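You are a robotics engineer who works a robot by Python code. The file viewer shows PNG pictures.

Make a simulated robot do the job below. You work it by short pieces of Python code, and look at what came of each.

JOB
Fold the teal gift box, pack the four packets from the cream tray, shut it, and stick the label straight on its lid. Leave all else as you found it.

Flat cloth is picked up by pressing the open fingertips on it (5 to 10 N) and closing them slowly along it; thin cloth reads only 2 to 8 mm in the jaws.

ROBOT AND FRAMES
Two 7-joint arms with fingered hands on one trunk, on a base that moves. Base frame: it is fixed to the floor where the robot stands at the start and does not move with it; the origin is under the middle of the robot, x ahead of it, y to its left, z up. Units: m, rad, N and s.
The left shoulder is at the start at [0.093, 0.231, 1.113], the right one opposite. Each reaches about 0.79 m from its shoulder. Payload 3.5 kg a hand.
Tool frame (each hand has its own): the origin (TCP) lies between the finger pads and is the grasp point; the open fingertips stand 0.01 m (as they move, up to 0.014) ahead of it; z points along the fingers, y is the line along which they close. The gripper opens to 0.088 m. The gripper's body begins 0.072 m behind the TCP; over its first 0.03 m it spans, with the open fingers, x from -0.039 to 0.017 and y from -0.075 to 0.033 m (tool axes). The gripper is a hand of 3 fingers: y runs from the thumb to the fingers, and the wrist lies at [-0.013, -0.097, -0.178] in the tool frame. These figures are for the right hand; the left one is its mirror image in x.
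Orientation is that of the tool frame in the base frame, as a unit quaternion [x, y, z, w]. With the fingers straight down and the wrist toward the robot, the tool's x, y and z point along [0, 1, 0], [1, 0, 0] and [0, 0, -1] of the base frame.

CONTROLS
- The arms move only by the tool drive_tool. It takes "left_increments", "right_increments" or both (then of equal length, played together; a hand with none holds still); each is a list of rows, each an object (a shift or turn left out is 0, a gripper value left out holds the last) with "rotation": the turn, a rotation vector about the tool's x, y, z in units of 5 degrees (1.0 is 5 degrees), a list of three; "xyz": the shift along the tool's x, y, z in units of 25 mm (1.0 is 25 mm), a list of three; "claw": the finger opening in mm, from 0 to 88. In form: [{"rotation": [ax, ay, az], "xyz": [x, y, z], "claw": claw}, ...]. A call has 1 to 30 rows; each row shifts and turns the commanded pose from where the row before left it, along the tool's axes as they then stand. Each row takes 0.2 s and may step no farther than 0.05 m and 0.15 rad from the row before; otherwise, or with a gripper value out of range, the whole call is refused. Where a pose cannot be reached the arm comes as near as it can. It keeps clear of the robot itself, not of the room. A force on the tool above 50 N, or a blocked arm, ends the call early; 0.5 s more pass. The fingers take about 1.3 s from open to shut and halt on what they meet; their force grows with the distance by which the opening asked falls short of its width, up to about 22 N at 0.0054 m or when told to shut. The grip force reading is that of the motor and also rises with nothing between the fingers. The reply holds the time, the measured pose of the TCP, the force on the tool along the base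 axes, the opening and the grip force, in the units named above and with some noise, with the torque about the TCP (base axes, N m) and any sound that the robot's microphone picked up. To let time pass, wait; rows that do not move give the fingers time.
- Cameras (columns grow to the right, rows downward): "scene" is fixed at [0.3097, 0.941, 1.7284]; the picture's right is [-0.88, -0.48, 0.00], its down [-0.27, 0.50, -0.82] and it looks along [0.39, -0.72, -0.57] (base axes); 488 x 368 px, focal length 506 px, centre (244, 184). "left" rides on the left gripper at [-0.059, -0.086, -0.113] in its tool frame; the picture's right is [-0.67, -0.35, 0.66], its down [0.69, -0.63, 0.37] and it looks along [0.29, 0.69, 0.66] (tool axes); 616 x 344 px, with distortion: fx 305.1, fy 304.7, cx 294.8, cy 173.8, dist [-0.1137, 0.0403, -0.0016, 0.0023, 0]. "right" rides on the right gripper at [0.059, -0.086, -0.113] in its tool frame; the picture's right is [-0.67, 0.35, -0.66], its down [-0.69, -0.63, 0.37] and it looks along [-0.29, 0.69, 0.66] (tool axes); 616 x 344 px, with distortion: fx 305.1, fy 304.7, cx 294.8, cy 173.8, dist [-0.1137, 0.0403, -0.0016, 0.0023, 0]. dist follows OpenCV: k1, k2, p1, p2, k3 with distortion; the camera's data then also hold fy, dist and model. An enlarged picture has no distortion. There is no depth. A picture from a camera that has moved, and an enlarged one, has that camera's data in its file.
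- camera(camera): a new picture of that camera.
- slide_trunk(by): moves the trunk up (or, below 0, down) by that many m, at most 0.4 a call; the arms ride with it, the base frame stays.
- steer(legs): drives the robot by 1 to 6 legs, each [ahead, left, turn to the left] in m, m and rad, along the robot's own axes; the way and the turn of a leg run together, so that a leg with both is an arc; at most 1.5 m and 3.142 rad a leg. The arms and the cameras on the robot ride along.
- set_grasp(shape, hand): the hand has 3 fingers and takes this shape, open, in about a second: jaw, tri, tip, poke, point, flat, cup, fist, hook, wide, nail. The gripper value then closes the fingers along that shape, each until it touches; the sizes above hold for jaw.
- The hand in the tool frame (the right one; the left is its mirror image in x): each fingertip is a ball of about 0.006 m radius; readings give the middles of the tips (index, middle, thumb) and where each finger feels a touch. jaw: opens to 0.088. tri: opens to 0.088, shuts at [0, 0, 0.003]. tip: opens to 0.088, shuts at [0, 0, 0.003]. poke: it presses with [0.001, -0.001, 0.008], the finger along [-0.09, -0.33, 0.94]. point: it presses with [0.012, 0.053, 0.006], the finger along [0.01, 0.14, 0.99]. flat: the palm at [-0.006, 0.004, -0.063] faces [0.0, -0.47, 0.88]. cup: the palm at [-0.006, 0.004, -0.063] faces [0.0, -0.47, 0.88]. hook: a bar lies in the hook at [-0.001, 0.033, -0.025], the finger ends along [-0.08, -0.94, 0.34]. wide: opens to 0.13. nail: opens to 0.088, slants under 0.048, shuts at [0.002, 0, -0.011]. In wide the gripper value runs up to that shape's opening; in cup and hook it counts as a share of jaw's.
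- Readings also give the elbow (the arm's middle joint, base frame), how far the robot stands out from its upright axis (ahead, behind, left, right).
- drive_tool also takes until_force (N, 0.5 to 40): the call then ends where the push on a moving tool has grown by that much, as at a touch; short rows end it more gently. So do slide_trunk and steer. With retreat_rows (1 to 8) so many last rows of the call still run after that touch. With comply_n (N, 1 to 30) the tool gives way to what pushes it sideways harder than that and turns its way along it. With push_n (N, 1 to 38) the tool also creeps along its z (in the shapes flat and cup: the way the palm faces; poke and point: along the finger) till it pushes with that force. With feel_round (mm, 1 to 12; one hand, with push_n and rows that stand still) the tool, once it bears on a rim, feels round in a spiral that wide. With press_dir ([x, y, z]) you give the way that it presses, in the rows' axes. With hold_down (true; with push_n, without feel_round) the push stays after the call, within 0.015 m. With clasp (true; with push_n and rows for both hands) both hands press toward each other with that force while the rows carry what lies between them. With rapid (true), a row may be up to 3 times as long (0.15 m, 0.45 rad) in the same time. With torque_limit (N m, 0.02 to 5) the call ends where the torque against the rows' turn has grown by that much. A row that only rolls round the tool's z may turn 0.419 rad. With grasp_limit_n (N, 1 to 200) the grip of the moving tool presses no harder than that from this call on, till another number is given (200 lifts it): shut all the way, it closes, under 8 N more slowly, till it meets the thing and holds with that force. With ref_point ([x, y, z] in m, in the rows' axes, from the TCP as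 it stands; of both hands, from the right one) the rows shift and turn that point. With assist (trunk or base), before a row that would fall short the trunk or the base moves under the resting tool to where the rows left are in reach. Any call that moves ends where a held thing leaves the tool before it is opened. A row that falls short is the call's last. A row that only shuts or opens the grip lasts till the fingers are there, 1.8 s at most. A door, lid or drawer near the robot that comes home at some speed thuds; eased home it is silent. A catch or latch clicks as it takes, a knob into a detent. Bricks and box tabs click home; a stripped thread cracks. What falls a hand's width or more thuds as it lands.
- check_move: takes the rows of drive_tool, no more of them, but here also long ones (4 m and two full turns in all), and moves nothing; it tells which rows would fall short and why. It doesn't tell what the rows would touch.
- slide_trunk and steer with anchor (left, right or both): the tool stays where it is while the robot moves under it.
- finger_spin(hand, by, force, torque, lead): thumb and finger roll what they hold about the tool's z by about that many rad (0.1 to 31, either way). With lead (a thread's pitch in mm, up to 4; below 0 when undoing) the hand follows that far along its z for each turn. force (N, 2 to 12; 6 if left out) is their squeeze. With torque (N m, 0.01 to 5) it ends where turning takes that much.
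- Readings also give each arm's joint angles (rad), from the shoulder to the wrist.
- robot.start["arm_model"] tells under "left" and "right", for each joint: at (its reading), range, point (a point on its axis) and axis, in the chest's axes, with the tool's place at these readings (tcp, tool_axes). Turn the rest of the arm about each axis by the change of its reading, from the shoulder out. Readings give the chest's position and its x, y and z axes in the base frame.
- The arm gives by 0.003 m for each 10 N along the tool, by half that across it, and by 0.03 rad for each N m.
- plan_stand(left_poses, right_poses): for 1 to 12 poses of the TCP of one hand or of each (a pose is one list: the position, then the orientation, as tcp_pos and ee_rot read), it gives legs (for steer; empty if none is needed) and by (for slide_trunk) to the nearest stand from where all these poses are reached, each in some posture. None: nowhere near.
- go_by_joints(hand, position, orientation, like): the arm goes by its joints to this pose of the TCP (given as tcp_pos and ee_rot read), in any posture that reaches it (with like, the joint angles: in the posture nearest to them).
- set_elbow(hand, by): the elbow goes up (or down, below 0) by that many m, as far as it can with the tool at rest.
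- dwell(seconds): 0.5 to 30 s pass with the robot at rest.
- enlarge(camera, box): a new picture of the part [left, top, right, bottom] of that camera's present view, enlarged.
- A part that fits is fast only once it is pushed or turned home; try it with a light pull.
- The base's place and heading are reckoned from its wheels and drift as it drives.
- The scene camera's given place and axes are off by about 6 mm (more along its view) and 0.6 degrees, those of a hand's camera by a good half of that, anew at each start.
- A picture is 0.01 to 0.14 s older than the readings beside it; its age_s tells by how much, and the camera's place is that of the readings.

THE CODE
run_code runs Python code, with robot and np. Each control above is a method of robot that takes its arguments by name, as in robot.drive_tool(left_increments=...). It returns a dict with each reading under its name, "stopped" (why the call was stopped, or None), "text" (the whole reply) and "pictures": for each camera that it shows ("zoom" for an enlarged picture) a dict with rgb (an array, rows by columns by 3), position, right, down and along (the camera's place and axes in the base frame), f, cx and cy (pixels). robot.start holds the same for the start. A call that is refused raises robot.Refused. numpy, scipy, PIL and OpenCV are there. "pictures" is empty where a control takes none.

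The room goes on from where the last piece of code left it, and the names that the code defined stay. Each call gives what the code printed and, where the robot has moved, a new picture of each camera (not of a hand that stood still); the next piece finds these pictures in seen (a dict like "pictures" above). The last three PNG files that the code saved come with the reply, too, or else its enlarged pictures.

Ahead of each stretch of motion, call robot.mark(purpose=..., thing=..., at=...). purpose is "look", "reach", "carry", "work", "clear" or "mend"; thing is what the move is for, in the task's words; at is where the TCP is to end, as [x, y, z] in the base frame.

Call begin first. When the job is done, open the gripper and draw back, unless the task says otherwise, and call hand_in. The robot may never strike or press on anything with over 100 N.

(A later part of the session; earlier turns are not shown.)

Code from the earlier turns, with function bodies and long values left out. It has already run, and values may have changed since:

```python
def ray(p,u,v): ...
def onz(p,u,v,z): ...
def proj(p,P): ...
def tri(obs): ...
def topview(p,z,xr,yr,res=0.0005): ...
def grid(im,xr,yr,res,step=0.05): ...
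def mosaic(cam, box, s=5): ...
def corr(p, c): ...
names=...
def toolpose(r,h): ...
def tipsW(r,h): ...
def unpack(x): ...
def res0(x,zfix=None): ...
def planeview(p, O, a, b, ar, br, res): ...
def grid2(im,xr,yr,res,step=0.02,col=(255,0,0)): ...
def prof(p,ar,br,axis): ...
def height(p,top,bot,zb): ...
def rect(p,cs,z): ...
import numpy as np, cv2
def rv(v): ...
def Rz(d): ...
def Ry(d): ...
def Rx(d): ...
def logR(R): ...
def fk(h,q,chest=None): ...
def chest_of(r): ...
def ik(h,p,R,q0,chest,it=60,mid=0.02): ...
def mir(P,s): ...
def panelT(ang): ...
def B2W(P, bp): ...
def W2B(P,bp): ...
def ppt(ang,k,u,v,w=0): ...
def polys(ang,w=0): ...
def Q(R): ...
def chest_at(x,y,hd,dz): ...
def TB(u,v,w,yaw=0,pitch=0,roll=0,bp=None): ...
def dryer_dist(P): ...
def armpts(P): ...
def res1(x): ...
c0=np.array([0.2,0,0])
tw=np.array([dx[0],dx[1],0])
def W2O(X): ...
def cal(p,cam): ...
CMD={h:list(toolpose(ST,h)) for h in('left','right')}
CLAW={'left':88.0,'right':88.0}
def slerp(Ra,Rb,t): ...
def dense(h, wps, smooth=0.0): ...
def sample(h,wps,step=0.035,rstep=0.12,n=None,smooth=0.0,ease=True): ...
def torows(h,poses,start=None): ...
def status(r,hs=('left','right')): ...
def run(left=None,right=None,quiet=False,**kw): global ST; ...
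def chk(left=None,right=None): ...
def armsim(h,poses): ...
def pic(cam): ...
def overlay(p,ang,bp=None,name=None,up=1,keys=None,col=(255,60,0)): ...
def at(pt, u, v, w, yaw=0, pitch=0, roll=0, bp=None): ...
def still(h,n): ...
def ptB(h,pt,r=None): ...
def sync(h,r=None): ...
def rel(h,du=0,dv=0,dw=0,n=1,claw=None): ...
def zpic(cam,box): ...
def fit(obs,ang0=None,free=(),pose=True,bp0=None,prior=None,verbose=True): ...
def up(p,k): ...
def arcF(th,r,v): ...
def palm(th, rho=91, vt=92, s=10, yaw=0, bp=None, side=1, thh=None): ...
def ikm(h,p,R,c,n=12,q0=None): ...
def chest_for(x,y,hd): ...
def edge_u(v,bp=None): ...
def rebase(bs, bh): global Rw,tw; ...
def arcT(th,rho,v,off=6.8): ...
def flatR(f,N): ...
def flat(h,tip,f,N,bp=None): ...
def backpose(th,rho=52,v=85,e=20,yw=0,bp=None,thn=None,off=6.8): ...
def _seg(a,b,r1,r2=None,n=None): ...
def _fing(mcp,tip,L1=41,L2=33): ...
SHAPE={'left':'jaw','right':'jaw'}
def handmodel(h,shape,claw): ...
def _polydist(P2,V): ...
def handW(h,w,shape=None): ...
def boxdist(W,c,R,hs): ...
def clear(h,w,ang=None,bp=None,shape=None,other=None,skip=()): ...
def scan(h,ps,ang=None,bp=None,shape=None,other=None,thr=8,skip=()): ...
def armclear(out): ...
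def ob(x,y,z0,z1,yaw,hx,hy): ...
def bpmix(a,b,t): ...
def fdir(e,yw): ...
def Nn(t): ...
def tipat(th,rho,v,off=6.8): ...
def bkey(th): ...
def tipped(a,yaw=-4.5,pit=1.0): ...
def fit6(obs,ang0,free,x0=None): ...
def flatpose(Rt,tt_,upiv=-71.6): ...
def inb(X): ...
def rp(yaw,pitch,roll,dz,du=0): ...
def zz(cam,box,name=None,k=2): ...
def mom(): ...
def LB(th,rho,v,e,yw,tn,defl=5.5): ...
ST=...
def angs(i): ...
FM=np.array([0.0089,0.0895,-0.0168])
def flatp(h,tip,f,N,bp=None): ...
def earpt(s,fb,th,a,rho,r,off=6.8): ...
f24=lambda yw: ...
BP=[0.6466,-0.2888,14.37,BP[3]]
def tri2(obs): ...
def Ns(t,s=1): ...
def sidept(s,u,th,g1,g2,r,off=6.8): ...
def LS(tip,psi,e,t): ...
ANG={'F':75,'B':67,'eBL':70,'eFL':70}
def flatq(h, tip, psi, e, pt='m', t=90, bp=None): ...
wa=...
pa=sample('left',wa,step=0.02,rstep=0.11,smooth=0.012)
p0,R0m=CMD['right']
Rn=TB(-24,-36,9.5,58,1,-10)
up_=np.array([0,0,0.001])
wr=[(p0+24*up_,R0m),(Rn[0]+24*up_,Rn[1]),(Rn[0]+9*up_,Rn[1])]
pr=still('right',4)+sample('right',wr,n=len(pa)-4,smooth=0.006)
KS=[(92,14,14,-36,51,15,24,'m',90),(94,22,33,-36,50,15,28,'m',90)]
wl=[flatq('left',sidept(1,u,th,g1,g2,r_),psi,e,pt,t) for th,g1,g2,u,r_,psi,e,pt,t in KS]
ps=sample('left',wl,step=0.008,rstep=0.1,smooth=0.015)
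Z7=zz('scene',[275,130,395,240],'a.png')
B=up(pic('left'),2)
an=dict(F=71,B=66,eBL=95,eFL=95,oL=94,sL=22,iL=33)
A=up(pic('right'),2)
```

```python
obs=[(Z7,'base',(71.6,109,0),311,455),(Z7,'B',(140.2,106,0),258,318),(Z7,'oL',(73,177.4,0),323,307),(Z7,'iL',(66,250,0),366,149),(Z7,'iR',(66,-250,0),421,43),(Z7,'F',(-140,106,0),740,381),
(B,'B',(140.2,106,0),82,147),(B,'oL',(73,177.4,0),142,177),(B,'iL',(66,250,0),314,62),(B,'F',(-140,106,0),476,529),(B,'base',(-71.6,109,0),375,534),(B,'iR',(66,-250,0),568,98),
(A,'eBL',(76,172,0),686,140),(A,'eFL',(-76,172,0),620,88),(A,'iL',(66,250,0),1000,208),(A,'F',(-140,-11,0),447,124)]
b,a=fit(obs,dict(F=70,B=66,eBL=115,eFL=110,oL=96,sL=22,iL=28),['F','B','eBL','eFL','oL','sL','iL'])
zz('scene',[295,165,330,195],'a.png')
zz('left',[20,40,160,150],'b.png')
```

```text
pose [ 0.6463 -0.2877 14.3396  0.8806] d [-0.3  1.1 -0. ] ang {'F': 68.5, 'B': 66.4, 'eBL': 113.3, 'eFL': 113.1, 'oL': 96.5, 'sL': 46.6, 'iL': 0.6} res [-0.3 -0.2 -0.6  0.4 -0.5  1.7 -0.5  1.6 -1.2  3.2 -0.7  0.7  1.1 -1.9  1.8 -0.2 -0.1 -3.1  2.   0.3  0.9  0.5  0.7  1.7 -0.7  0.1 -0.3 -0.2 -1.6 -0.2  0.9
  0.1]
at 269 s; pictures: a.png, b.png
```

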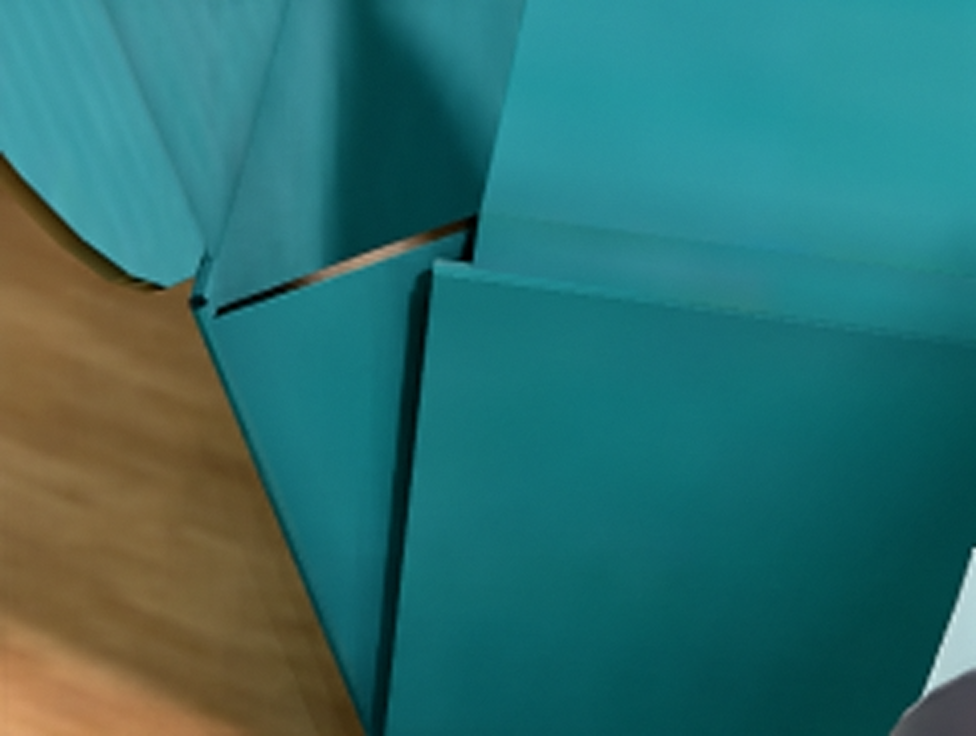

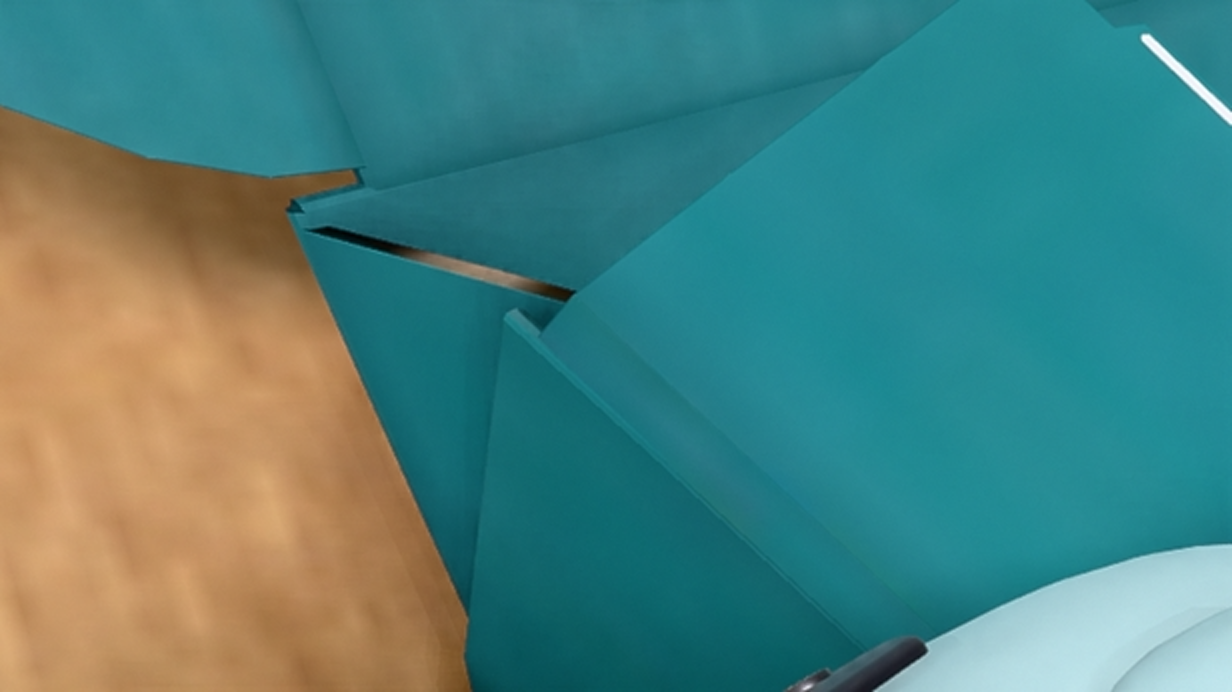

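```python
BP=[0.6464,-0.2882,14.35,BP[3]]
def lev(s,u,th,dirn,Lc,off=6.8):
    d=lambda a:np.array([0,s*np.cos(np.radians(a)),np.sin(np.radians(a))])
    return np.array([u,s*109,0])+68.4*d(th)+Lc*d(dirn)-off*Ns(dirn,s)
wl=[flatq('left',lev(1,-36,93,157,55),15,31,'m',90),flatq('left',lev(1,-36,89,171,56),15,34,'m',90)]
print([W2B(w[0]+w[1]@FM,BP).round(1).tolist() for w in wl])
ps=sample('left',wl,step=0.005,rstep=0.1,smooth=0.005)
scan('left',ps,None,shape='flat',other=handW('right',CMD['right']+[88],'jaw'),thr=20)
r=run(left=ps+[ps[-1]]*3,until_force=5)
Z7=zz('scene',[275,130,395,240],'a.png');B=up(pic('left'),2);an=dict(F=68,B=66,eBL=125,eFL=125,oL=90,sL=80,iL=1);overlay(B,an,BP,'b.png');A=up(pic('right'),2);overlay(A,an,BP,'c.png')
```

```text
[[-36.0, 57.4, 96.1], [-36.0, 55.9, 83.9]]
left near: none
STOPPED: stopped in row 6 (left hand): the force on the tool changed by as much as was asked; the commanded pose now lies on the row's line, as far along as the tool got
  > left_touch: [-, [0.0117, 0.0948, -0.0173], -]
  > right_still pressing with: 16
  > right_touch: [[0.0075, 0.0491, 0.0075], -, -]
  > left joints allow a turn about the tool's z of: [2.269, -1.571]
  > stopped in row 6 (left hand): the force on the tool changed by as much as was asked; the commanded pose now lies on the row's line, as far along as the tool got
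L t270.8 tcp [-108.1   97.6  129. ] dcmd [-1.3 -0.2  5. ] drot [-0.8 -1.5 -0.1] F [ 0.  -1.5  4.9] w 0.0001 g 0.0 elb [0.5  0.22 1.  ] q [ 1.1  0.4 -0.7  1.7  1.4 -1.2  1.9]
   tips [[-44.8, 52.5, 111.3], [-37.3, 53.9, 91.6], [-47.3, 70.5, 153.3]]
at 271 s; pictures: scene, left, a.png, b.png, c.png
```

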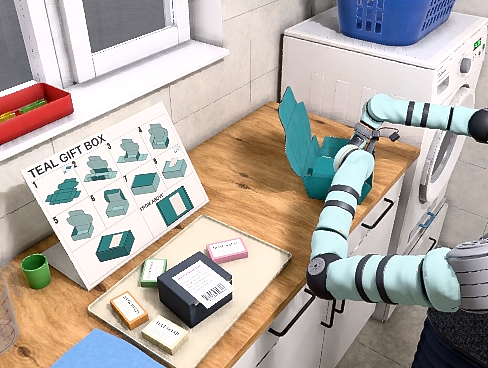

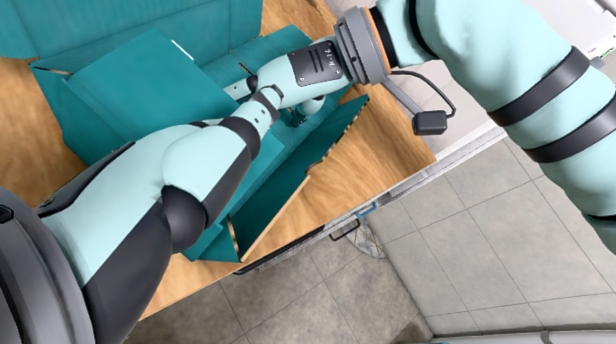

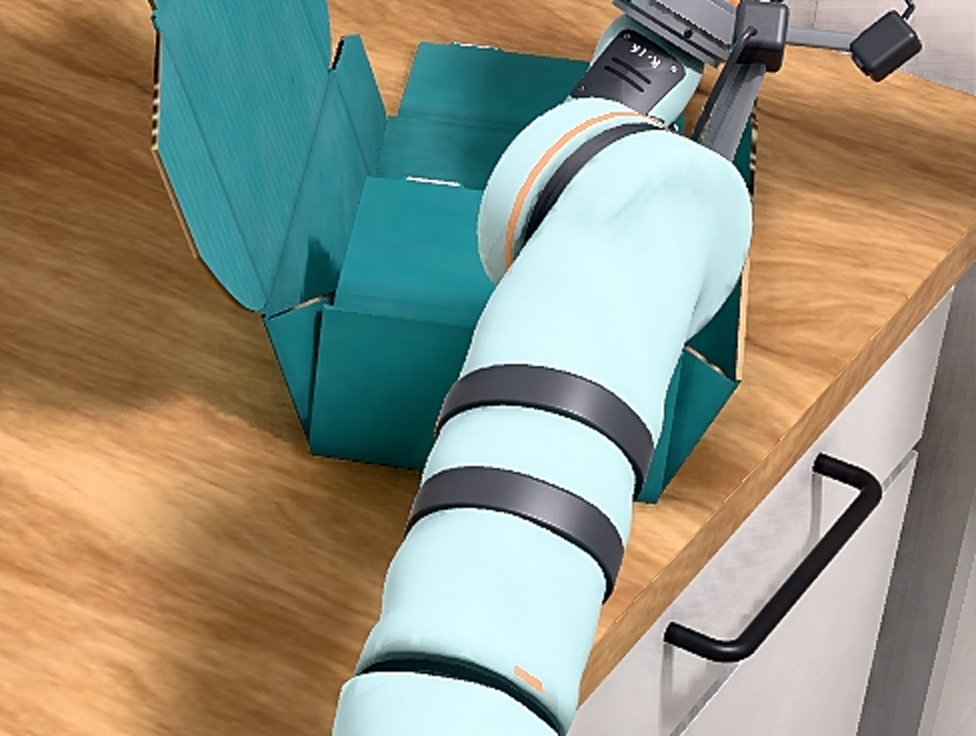

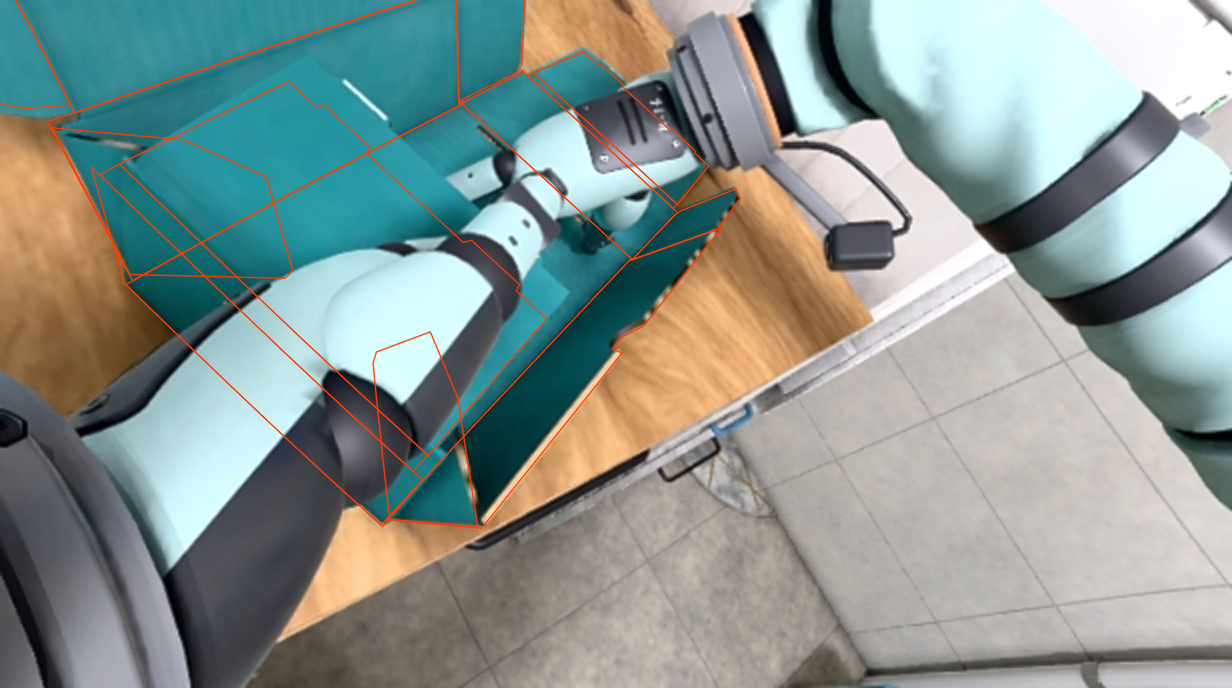

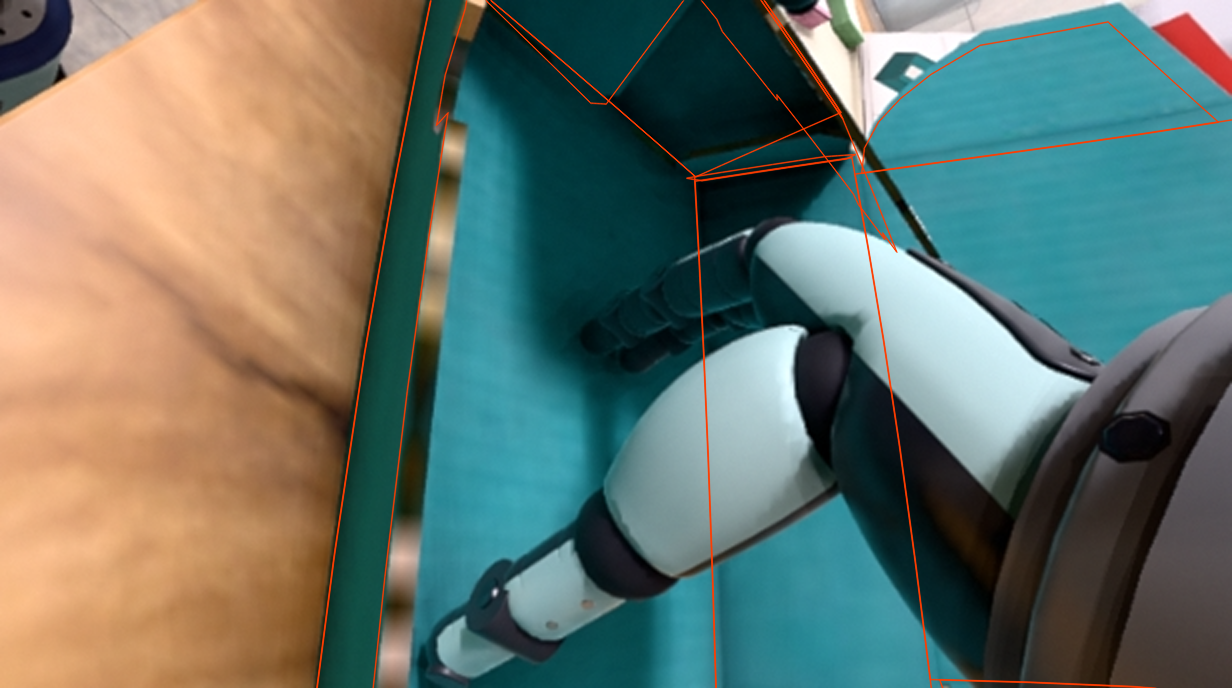

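```python
obs=[(Z7,'base',(71.6,109,0),311,455),(Z7,'B',(140.2,106,0),264,318),(Z7,'oL',(73,177.4,0),323,307),(Z7,'iL',(66,250,0),368,177),(Z7,'iR',(66,-250,0),421,43),(Z7,'F',(-140,106,0),739,381),(Z7,'lid',(253,157,0),154,147),
(B,'B',(140.2,106,0),58,128),(B,'oL',(73,177.4,0),118,160),(B,'iL',(66,250,0),307,56),(B,'iL',(-66,250,0),570,293),(B,'F',(-140,106,0),482,523),(B,'base',(-71.6,109,0),380,521),(B,'iR',(66,-250,0),586,48),
(A,'eBL',(76,172,0),686,155),(A,'eFL',(-76,172,0),615,90),(A,'F',(-140,-11,0),455,124),(A,'lid',(253,157,0),1119,3)]
b,a=fit(obs,dict(F=69,B=68,eBL=117,eFL=113,oL=96,sL=62,iL=1),['F','B','eBL','eFL','oL','sL','iL','lid'])
ANG=dict(a)
print(ppt(a,'tuck',342,0).round(),ppt(dict(a,B=92),'tuck',342,0).round())
Z8=zz('scene',[250,70,400,200],'a.png');overlay(Z8,a,b,'a.png')
```

```text
pose [ 0.6462 -0.2895 14.365   0.8806] d [-0.2 -1.3  0. ] ang {'F': 69.0, 'B': 67.6, 'eBL': 117.7, 'eFL': 113.7, 'oL': 96.9, 'sL': 64.7, 'iL': 0.1, 'lid': 1.6} res [ 0.5 -1.1 -0.9 -0.7  0.3  0.6 -1.   0.7 -0.7  2.4 -0.3 -0.5  1.4  0.5 -0.8 -1.5  0.8 -1.  -0.3 -1.  -0.2  0.4  0.2  0.   1.4  0.8 -1.1  2.7 -1.9  0.2  0.2
  0.1 -0.4  0.3 -0.6  1.2]
[169.   0. 252.] [ 57.   0. 270.]
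at 271 s; pictures: a.png
```

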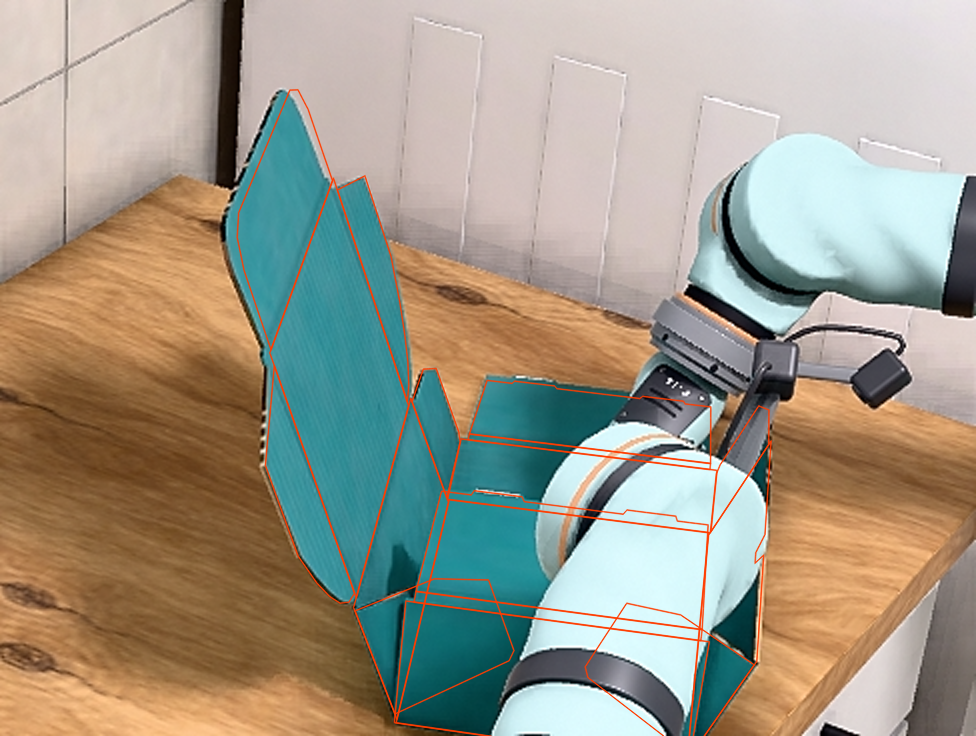

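```python
print(W2B(CMD['left'][0]+CMD['left'][1]@FM,BP),ST['left_fingertips'])
wl=[flatq('left',[-37,57,97],15,33,'m',90),flatq('left',[-37,68,97],15,33,'m',90)]
ps=sample('left',wl,step=0.005,rstep=0.1,smooth=0.003)
r=run(left=ps+[ps[-1]]*3)
Z7=zz('scene',[275,130,395,240],'a.png');B=up(pic('left'),2);an=dict(F=69,B=67,eBL=109,eFL=107,oL=89,sL=66,iL=0);overlay(B,an,BP,'b.png');A=up(pic('right'),2);overlay(A,an,BP,'c.png')
```

```text
[-36.4929  54.8465  91.3097] [[-0.0092, 0.0774, -0.0168], [0.0081, 0.0894, -0.0158], [-0.0341, 0.0471, -0.0405]]
  > left_mean force: [-0.89, 0.39, 2.17]
  > left_touch: [-, [0.0119, 0.0967, -0.0151], -]
  > right_mean force: [3.34, 0.91, 16.72]
  > right_still pressing with: 16
  > right_touch: [[0.0082, 0.0493, 0.0082], -, -]
  > left joints allow a turn about the tool's z of: [2.443, -1.571]
L t272.9 tcp [-108.   111.1  135.2] dcmd [-0.1  0.7 -1.1] drot [0.2 0.3 0.2] F [-0.7  0.7  2.7] w 0.0001 g 0.1 elb [0.5  0.23 1.  ] q [ 1.   0.4 -0.7  1.7  1.4 -1.2  2. ]
   tips [[-44.9, 66.5, 115.6], [-36.9, 69.8, 96.0], [-46.5, 84.3, 157.8]]
at 273 s; pictures: scene, left, a.png, b.png, c.png
```

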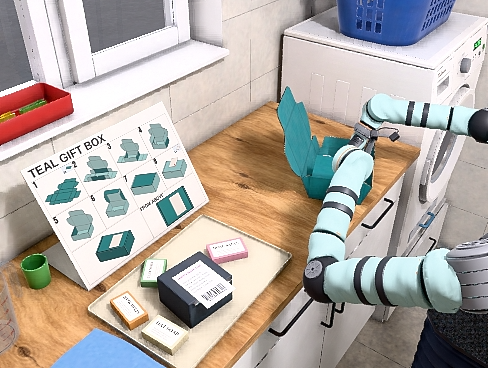

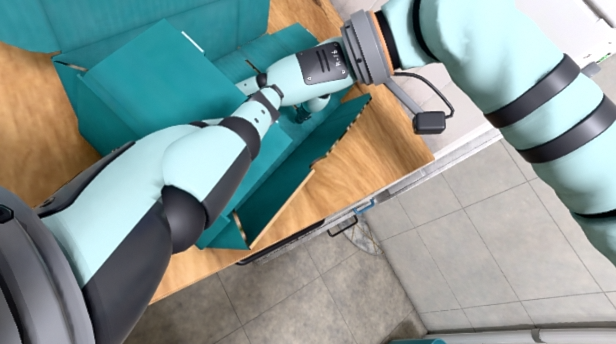

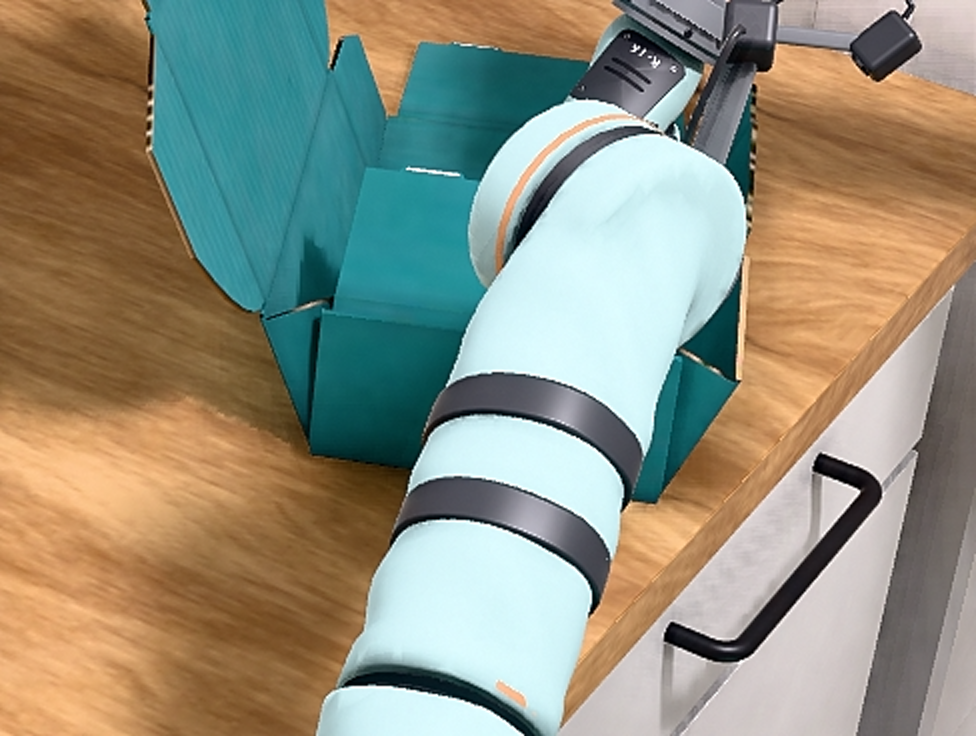

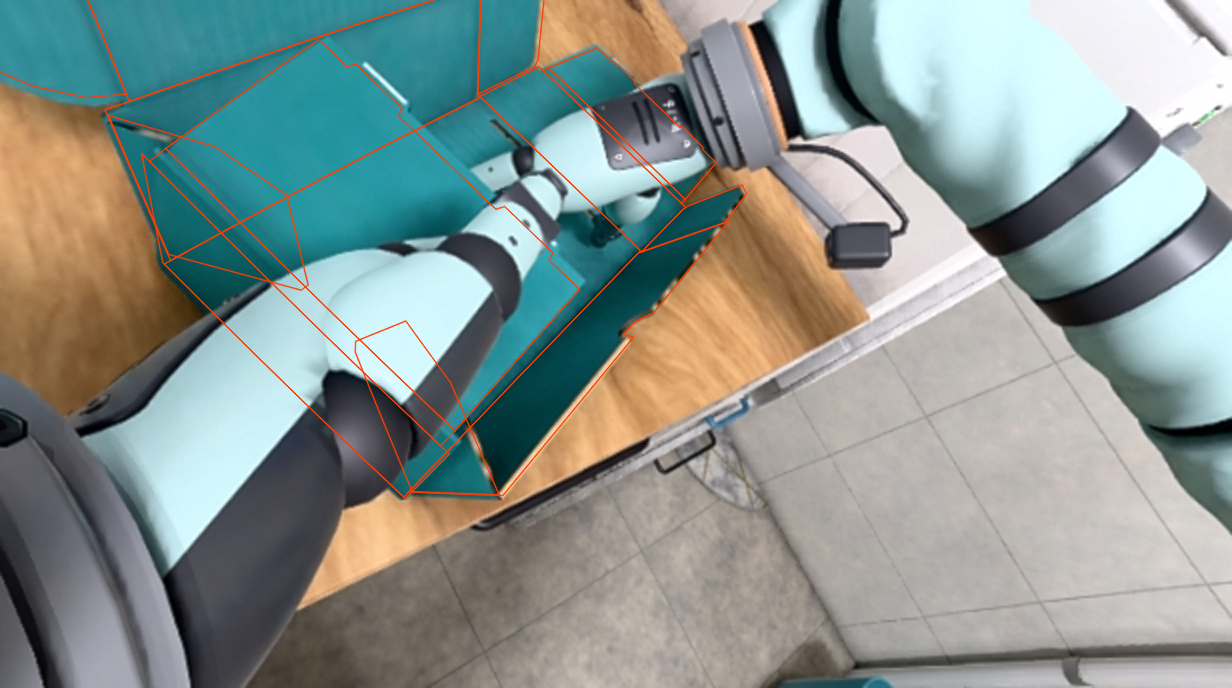

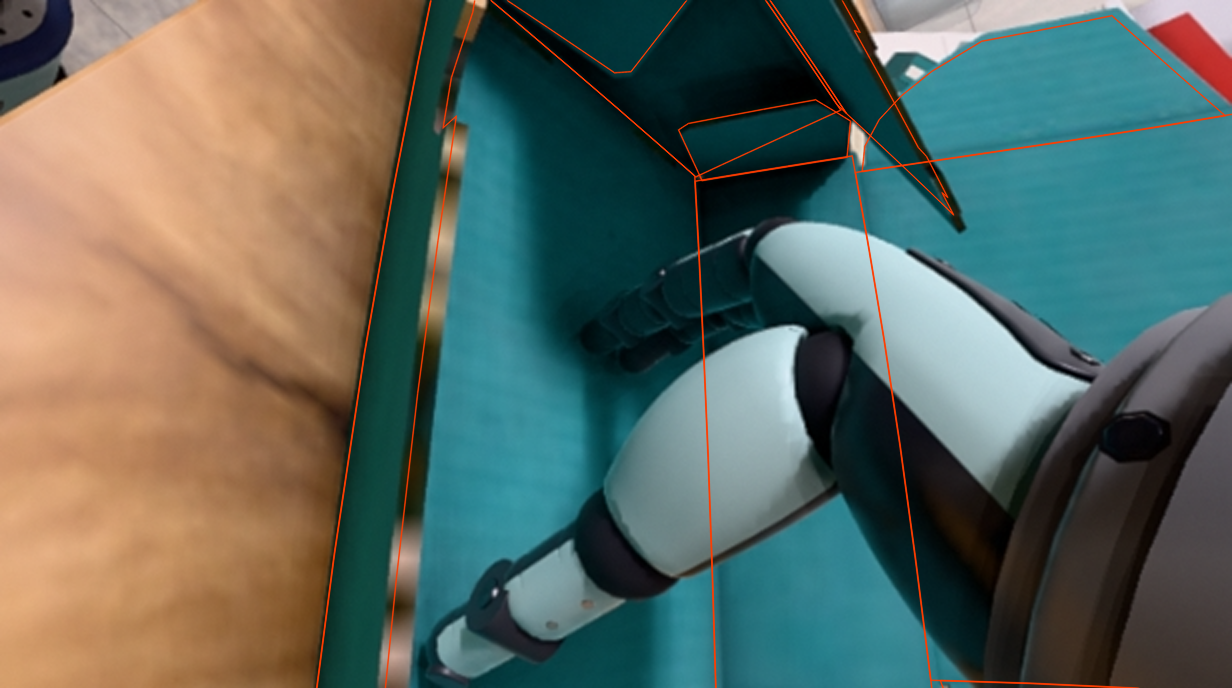

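```python
obs=[(Z7,'base',(71.6,109,0),311,455),(Z7,'B',(140.2,106,0),262,318),(Z7,'oL',(73,177.4,0),321,309),(Z7,'iL',(66,250,0),367,168),(Z7,'iR',(66,-250,0),421,43),(Z7,'F',(-140,106,0),739,381),(Z7,'lid',(253,157,0),148,147),(Z7,'oL',(-73,177.4,0),682,358),
(B,'B',(140.2,106,0),105,113),(B,'oL',(73,177.4,0),157,147),(B,'iL',(66,250,0),330,37),(B,'iL',(-66,250,0),585,281),(B,'F',(-140,106,0),499,497),(B,'base',(-71.6,109,0),402,497),(B,'iR',(66,-250,0),597,47),
(A,'eBL',(76,172,0),681,134),(A,'eFL',(-76,172,0),622,72),(A,'F',(-140,-11,0),455,124),(A,'iL',(66,250,0),960,228)]
b,a=fit(obs,dict(F=69,B=68,eBL=112,eFL=108,oL=95,sL=58,iL=0),['F','B','eBL','eFL','oL','sL','iL','lid']);ANG=dict(a)
def RF(claw,uf=-30,vf=-30,wf=7.5,yaw=8,pitch=5):
    R=TB(0,0,0,yaw,pitch,0)[1];return (B2W([uf,vf,wf],BP)-R@np.array([-0.002,0.006+claw/2000,0.0028]),R,claw)
for claw in(88,70,55,45,38,30):
    w=RF(claw);H=handW('right',w,'jaw')
    best=None
    for F_ in np.arange(55,100,0.5):
        c=clear('right',w,{'F':F_},shape='jaw');d=min(v for k,v in c.items() if k[1]=='F' and k[0] in('thumb','thenar','palm'))
        if d>0: best=F_;break
    print(claw,'tcp',W2B(w[0],BP).round(),'thumb',W2B(H['thumb'][0][-1],BP).round(),'F>=',best)
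scan('right',[RF(88),RF(40)],ANG,shape='jaw',other=handW('left',CMD['left']+[0],'flat'),thr=25,skip=('base','counter'))
```

```text
pose [ 0.6462 -0.2883 14.2687  0.8806] d [-0.2 -0.1 -0.1] ang {'F': 69.1, 'B': 67.6, 'eBL': 111.6, 'eFL': 106.3, 'oL': 94.8, 'sL': 26.2, 'iL': 35.9, 'lid': 0.2} res [-0.1 -0.5 -0.7 -0.2  0.2  1.4 -1.1  1.  -0.6  2.9 -0.8  0.2  0.3  1.5 -0.5  1.3  0.5 -1.   1.2 -0.5  0.2 -1.   1.1  0.   1.1 -0.6  0.6 -0.1  0.3  1.  -0.7
  0.1  0.8  0.3 -0.1 -0.5 -0.3 -0.2]
88 tcp [-79. -35.  15.] thumb [-129.  -42.   17.] F>= 68.0
70 tcp [-70. -34.  14.] thumb [-112.  -39.   15.] F>= 79.5
55 tcp [-63. -33.  13.] thumb [-97. -37.  14.] F>= 87.5
45 tcp [-58. -32.  13.] thumb [-87. -36.  13.] F>= 92.5
38 tcp [-55. -31.  12.] thumb [-80. -35.  13.] F>= 95.5
30 tcp [-51. -31.  12.] thumb [-72. -34.  12.] F>= None
right near: thumb-F -7@1, thenar-F 1@0, palm-F 25@0
at 273 s; pictures: none, as the robot has not moved
```

```python
Zs=zz('left',[55,50,115,100]);
im=overlay(Zs,dict(ANG,sL=62,iL=0),b,keys=['oL','sL','iL','eBL'],col=(255,60,0));q=dict(Zs,rgb=im);overlay(q,dict(ANG,sL=26,iL=36),b,'a.png',keys=['sL','iL'],col=(255,255,0))
Zf=zz('left',[200,190,270,255]);
im=overlay(Zf,dict(ANG,sL=62,iL=0),b,keys=['oL','sL','iL','eFL'],col=(255,60,0));q=dict(Zf,rgb=im);overlay(q,dict(ANG,sL=26,iL=36),b,'b.png',keys=['sL','iL'],col=(255,255,0))
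```

```text
at 273 s; pictures: a.png, b.png
```

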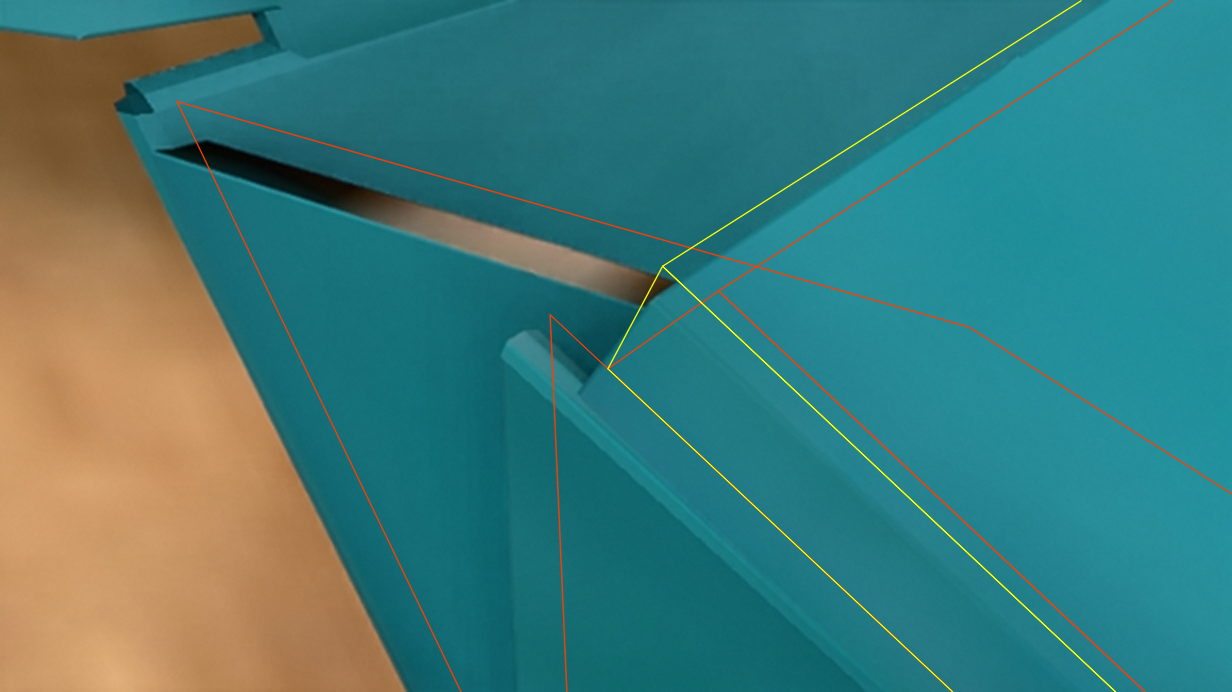

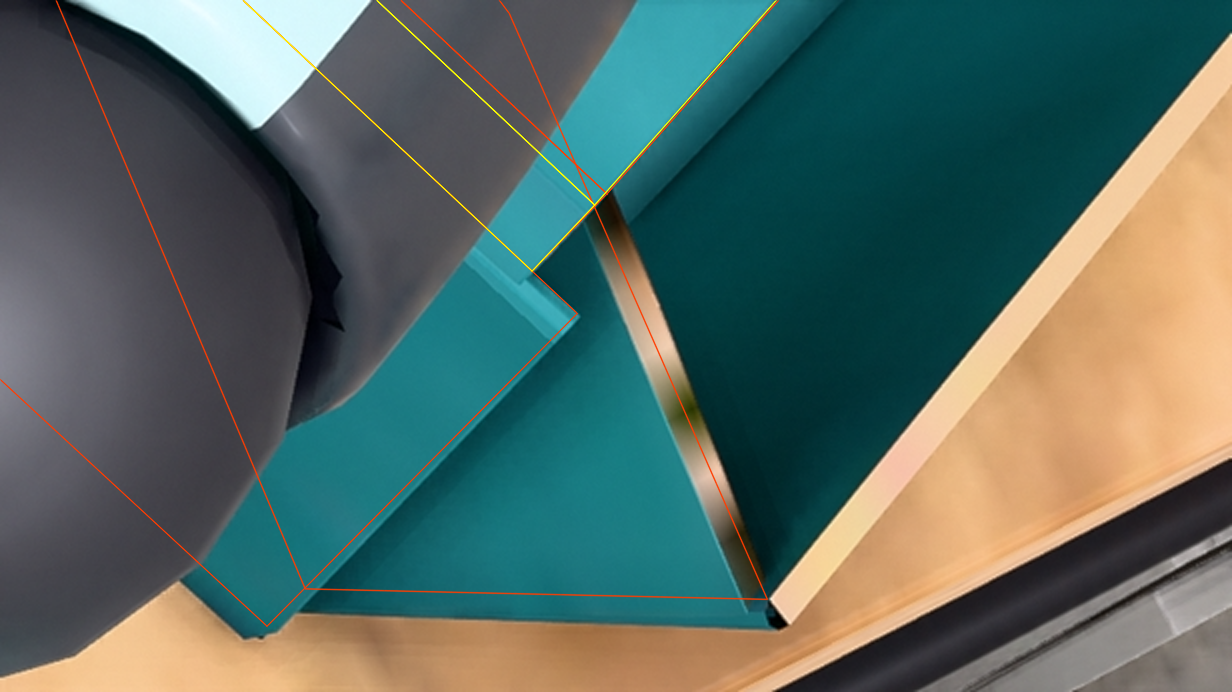

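```python
BP=[0.6462,-0.2883,14.3,BP[3]];BP2=[0.619,-0.182,-20.0,BP[3]]
def RH(tip,pt,claw,P=25,roll=0,yaw=0,bp=None,s=-1):
    # jaw hand from its own side, thumb toward the robot, P = degrees below level; pt 'f' (middle tip) / 't' (thumb) / 'c'
    bp=bp or BP
    z=np.array([0,-s*np.cos(np.radians(P)),-np.sin(np.radians(P))]);y=np.array([1.,0,0]);R=np.stack([np.cross(y,z),y,z],1)@Rz(roll)
    R=Rz(bp[2]+yaw)@R;q={'f':[-0.009*-s,0.006+claw/2000,0.003],'t':[0,-0.0065-claw/2000,0.002],'c':[0,0,0.0025]}[pt]
    return (B2W(tip,bp)-R@np.array(q),R,claw)
REST=dict(F=70,B=67,eBL=74,eFL=74,oL=50,sL=19,iL=13)
Lpre=TB(-86,52,128,0,0,0)
wl=[flatq('left',[-40,100,124],15,30,'m',90),flatq('left',[-45,150,129],15,30,'m',90),flatq('left',[-55,190,150],20,30,'m',100),(TB(-95,120,185,-25,20,0)[0],slerp(flatq('left',[0,0,0],20,30,'m',100)[1],Lpre[1],0.6)),Lpre]
pl=sample('left',wl,step=0.025,rstep=0.12,smooth=0.02);N=len(pl);print(N)
sync('right');p0,R0m=CMD['right']
Rw=RH([-50,-205,140],'c',88,P=35,bp=BP2)
print(W2B(Rw[0],BP))
wr=[(p0+100*up_,R0m),(B2W([-70,-80,150],BP),slerp(R0m,Rw[1],0.45)),Rw]
pr=still('right',7)+sample('right',wr,n=N-7,smooth=0.03)
scan('left',pl[6:],REST,shape='flat',other=lambda i:handW('right',pr[i+6],'jaw'),thr=25)
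scan('right',pr[8:],REST,shape='jaw',thr=20,skip=('base','counter'))
o=armsim('left',pl);armclear(o);o=armsim('right',pr);armclear(o);chk(left=pl,right=pr)
pin=TB(-86,52,42,0,0,0);pin2=TB(-76,52,42,0,0,0,BP2)
o=armsim('left',pl+[pin,pin2]);print([x[0].round(1).tolist() for x in o[-3:]],[round(x[1],4) for x in o[-3:]])
```

```text
17
[-158.083   -33.1409  141.4339]
left near: middle-iL 22@0
right near: none
left max err 0.000 end q [ 1.9 -0.1 -1.4  0.8  1.8 -2.1  2.5] elbow [0.42 0.01 1.2 ] dryer 0.360
  arm clearance {}
right max err 0.000 end q [ 0.5  1.6 -0.5  1.9  2.3 -0.5  0.6] elbow [ 0.07 -0.5   1.16] dryer 0.120
  arm clearance {}
17 rows; every row is in reach
left fingertips at the last pose, as now bent (base frame): [[0.629, -0.248, 1.022], [0.635, -0.228, 1.022], [0.605, -0.28, 1.045]]
right fingertips at the last pose, as now bent (base frame): [[0.546, -0.368, 1.019], [0.549, -0.378, 1.008], [0.455, -0.34, 1.016]]
left max err 0.000 end q [ 1.6  0.6 -1.5  1.8  1.3 -1.7  2.2] elbow [0.54 0.21 1.16] dryer 0.357
[[1.9, -0.1, -1.4, 0.8, 1.8, -2.1, 2.5], [1.8, -0.2, -1.5, 0.7, 1.7, -1.9, 2.5], [1.6, 0.6, -1.5, 1.8, 1.3, -1.7, 2.2]] [np.float64(0.0), np.float64(0.0), np.float64(0.0)]
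at 273 s; pictures: scene
```

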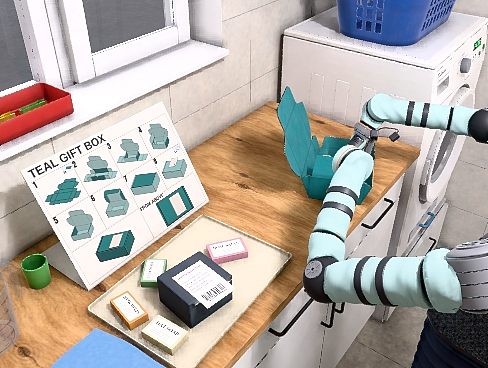

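```python
Rw=RH([-70,-255,135],'c',88,P=35,bp=BP2)
wr=[(p0+100*up_,R0m),(B2W([-70,-85,150],BP),slerp(R0m,Rw[1],0.45)),Rw]
pr=still('right',7)+sample('right',wr,n=N-7,smooth=0.03)
scan('right',pr[8:],REST,shape='jaw',thr=20,skip=('base','counter'));o=armsim('right',pr);armclear(o)
scan('left',[pin+(20,),pin2+(0,)],None,shape='jaw',other=handW('right',Rw,'jaw'),thr=70)
for t in(0,.5,1): scan('right',[Rw],REST,bp=list(np.array(BP)*(1-t)+np.array(BP2)*t),shape='jaw',thr=50)
chk(left=pl,right=pr)
robot.mark(purpose='mend',thing='teal gift box: let the left side spring back, reach for the front wall to turn the box',at=[float(x) for x in Lpre[0]])
r=run(left=pl,right=pr)
r=robot.set_grasp(shape='jaw',hand='left');ST=r;SHAPE['left']='jaw';CLAW['left']=88.0;status(r,('left',))
Z7=zz('scene',[250,110,400,250],'a.png');B=up(pic('left'),2);overlay(B,REST,BP,'b.png');A=up(pic('right'),2);overlay(A,REST,BP,'c.png')
```

```text
right near: none
right max err 0.000 end q [ 0.2  1.6 -0.2  1.9  2.6 -0.6  0.3] elbow [ 0.04 -0.49  1.16] dryer 0.107
  arm clearance {'dryer': (46, 13)}
left near: middle-counter 34@0, index-counter 34@0, thumb-counter 35@0, cam-other.thumb 44@0, cam-other.index 57@0, cam-other.middle 65@0, cam-other.thenar 66@0
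right near: none
right near: none
right near: none
17 rows; every row is in reach
left fingertips at the last pose, as now bent (base frame): [[0.629, -0.248, 1.022], [0.635, -0.228, 1.022], [0.605, -0.28, 1.045]]
right fingertips at the last pose, as now bent (base frame): [[0.51, -0.408, 1.015], [0.513, -0.418, 1.004], [0.419, -0.381, 1.013]]
Traceback (most recent call last):
  File "code115", line 9, in <module>
    r=run(left=pl,right=pr)
Refused: row 9 steps farther than a row can; nothing moved
at 273 s; pictures: scene
```

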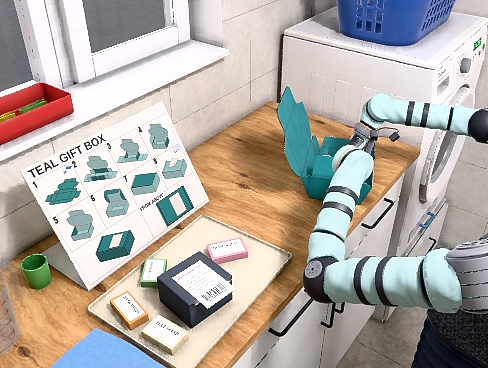

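```python
def maxstep(h,ps):
    P=[tuple(CMD[h])]+list(ps)
    return max(np.linalg.norm(b[0]-a[0]) for a,b in zip(P,P[1:])),max(np.linalg.norm(logR(a[1].T@b[1])) for a,b in zip(P,P[1:]))
pr0=sample('right',wr,step=0.035,rstep=0.125,smooth=0.03);N=len(pr0)+8
pr=still('right',8)+pr0;pl=sample('left',wl,n=N-2,step=0.025,rstep=0.12,smooth=0.02)
print(N,maxstep('left',pl),maxstep('right',pr))
pl+= [pl[-1]]*2
scan('left',pl[8:],REST,shape='flat',other=lambda i:handW('right',pr[i+8],'jaw'),thr=25)
robot.mark(purpose='mend',thing='teal gift box: let the left side spring back, reach for the front wall to turn the box',at=[float(x) for x in Lpre[0]])
r=run(left=pl,right=pr)
r=robot.set_grasp(shape='jaw',hand='left');ST=r;SHAPE['left']='jaw';CLAW['left']=88.0;status(r,('left',))
Z7=zz('scene',[250,110,400,250],'a.png');B=up(pic('left'),2);overlay(B,REST,BP,'b.png');A=up(pic('right'),2);overlay(A,REST,BP,'c.png')
```

```text
27 (np.float64(0.015662952912094023), np.float64(0.07519103861584552)) (np.float64(0.03387406916769442), np.float64(0.12097881845605196))
left near: middle-iL 21@0
  > left joints allow a turn about the tool's z of: [2.443, 0.0]
  > right joints allow a turn about the tool's z of: [2.094, -1.396]
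L t279.6 tcp [-86.9  54.2 126.7] dcmd [-0.9  2.2 -1.3] drot [-0.2  0.9 -0.1] F [0.1 0.4 0.3] w 0.0001 g 0.0 elb [0.44 0.02 1.19] q [ 1.9 -0.1 -1.3  0.8  1.8 -2.1  2.6]
   tips [[-8.4, 43.7, 142.1], [2.2, 62.4, 141.3], [-39.2, 20.1, 166.4]]
R t279.6 tcp [-201.   -61.6  132.6] dcmd [ 1.7  1.6 -3.9] drot [-1.7  0.9  0.1] F [ 0.6  1.1 -0.7] w 0.0866 g 0.1 elb [ 0.04 -0.49  1.18] q [ 0.3  1.7 -0.3  1.9  2.7 -0.5  0.2]
   tips [[-158.2, -83.8, 135.3], [-161.8, -91.5, 123.1], [-242.6, -32.2, 132.4]]
L t280.5 tcp [-87.5  54.1 126.7] dcmd [-1.5  2.1 -1.3] drot [-0.3  1.1 -0.1] F [-0.5 -0.2 -0.9] w 0.083 g 0.0 elb [0.44 0.02 1.19] q [ 1.9 -0.1 -1.3  0.8  1.8 -2.1  2.6]
   tips [[-39.9, 49.2, 123.5], [-34.0, 62.5, 122.3], [-129.3, 44.7, 123.5]]
Traceback (most recent call last):
  File "code86", line 3, in zz
    z=up(zpic(cam,box),k)
         ~~~~^^^^^^^^^
  File "code28", line 4, in zpic
    Z=cal(robot.enlarge(camera=cam,box=box)['pictures']['zoom'],cam);Z['cx']-=0.5;Z['cy']-=0.5;return Z
  File "code22", line 32, in cal
    q['position']=W2O(q['position'])
                  ~~~^^^^^^^^^^^^^^^
  File "code22", line 27, in W2O
    def W2O(X): return (np.asarray(X)-c0)@Rw.T+c0+tw
                                          ^^^^
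AttributeError: 'tuple' object has no attribute 'T'
at 280 s; pictures: scene, right, left, 449_zoom.png
```

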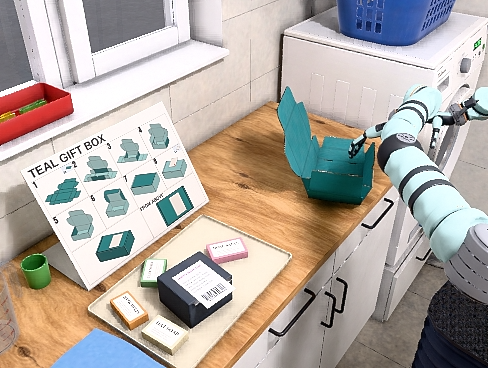

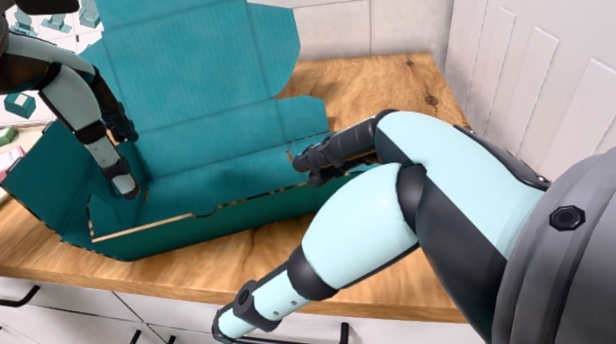

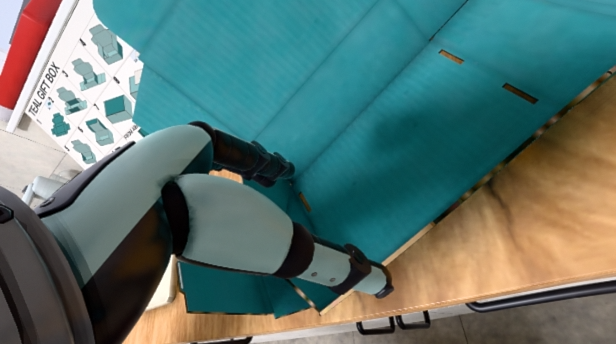

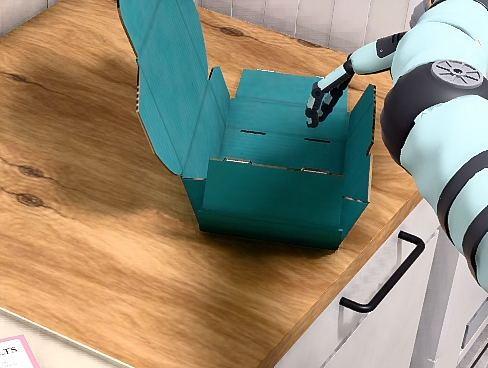

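```python
Rwait=Rw
print(c0,tw);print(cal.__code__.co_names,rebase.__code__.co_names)
Rw=np.eye(3)
zt=zpic('scene',[275,130,395,240])
M1=np.stack([zt['right'],zt['down'],zt['along']],1);M2=np.stack([Z7['right'],Z7['down'],Z7['along']],1)
Rw=M2@np.linalg.inv(M1);print(Rw.round(5),np.degrees(logR(Rw)))
zt=zpic('scene',[275,130,395,240]);print(zt['position'],Z7['position'],zt['along'],Z7['along'])
import types,builtins
used={}
for k_,v_ in list(globals().items()):
    if isinstance(v_,types.FunctionType) and v_.__globals__ is globals():
        def names(co):
            s_=set(co.co_names)
            for c_ in co.co_consts:
                if isinstance(c_,types.CodeType): s_|=names(c_)
            return s_
        for n_ in names(v_.__code__):
            if n_ in globals() and not callable(globals()[n_]) and not isinstance(globals()[n_],types.ModuleType): used.setdefault(n_,[]).append(k_)
print({k:v[:4] for k,v in used.items()})
Z7=zz('scene',[250,110,400,250],'a.png');B=up(pic('left'),2);overlay(B,REST,BP,'b.png');A=up(pic('right'),2);overlay(A,REST,BP,'c.png')
```

```text
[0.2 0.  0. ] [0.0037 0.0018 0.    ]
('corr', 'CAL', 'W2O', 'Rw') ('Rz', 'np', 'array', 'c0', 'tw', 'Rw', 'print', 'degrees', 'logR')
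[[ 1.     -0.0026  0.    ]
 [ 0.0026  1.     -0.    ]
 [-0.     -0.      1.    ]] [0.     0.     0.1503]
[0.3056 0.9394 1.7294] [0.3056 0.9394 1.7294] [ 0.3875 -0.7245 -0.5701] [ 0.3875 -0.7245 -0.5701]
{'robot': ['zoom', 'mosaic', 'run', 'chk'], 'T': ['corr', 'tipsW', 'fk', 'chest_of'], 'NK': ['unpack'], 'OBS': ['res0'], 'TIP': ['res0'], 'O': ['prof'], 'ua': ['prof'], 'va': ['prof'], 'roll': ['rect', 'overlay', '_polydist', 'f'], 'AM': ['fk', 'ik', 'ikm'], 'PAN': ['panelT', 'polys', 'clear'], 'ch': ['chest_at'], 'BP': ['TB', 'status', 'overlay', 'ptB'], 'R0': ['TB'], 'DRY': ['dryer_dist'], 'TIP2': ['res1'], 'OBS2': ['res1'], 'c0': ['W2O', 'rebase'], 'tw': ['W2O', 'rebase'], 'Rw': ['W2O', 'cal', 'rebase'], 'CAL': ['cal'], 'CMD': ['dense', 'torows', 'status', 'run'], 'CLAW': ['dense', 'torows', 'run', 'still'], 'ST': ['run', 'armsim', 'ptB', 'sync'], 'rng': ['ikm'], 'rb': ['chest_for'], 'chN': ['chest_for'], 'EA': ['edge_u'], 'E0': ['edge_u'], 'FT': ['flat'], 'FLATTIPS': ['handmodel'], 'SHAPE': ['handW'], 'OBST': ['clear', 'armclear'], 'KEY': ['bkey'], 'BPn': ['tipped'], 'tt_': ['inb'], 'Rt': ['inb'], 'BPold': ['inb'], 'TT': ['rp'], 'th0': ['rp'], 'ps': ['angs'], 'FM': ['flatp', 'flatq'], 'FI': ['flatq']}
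at 280 s; pictures: a.png, b.png, c.png
```

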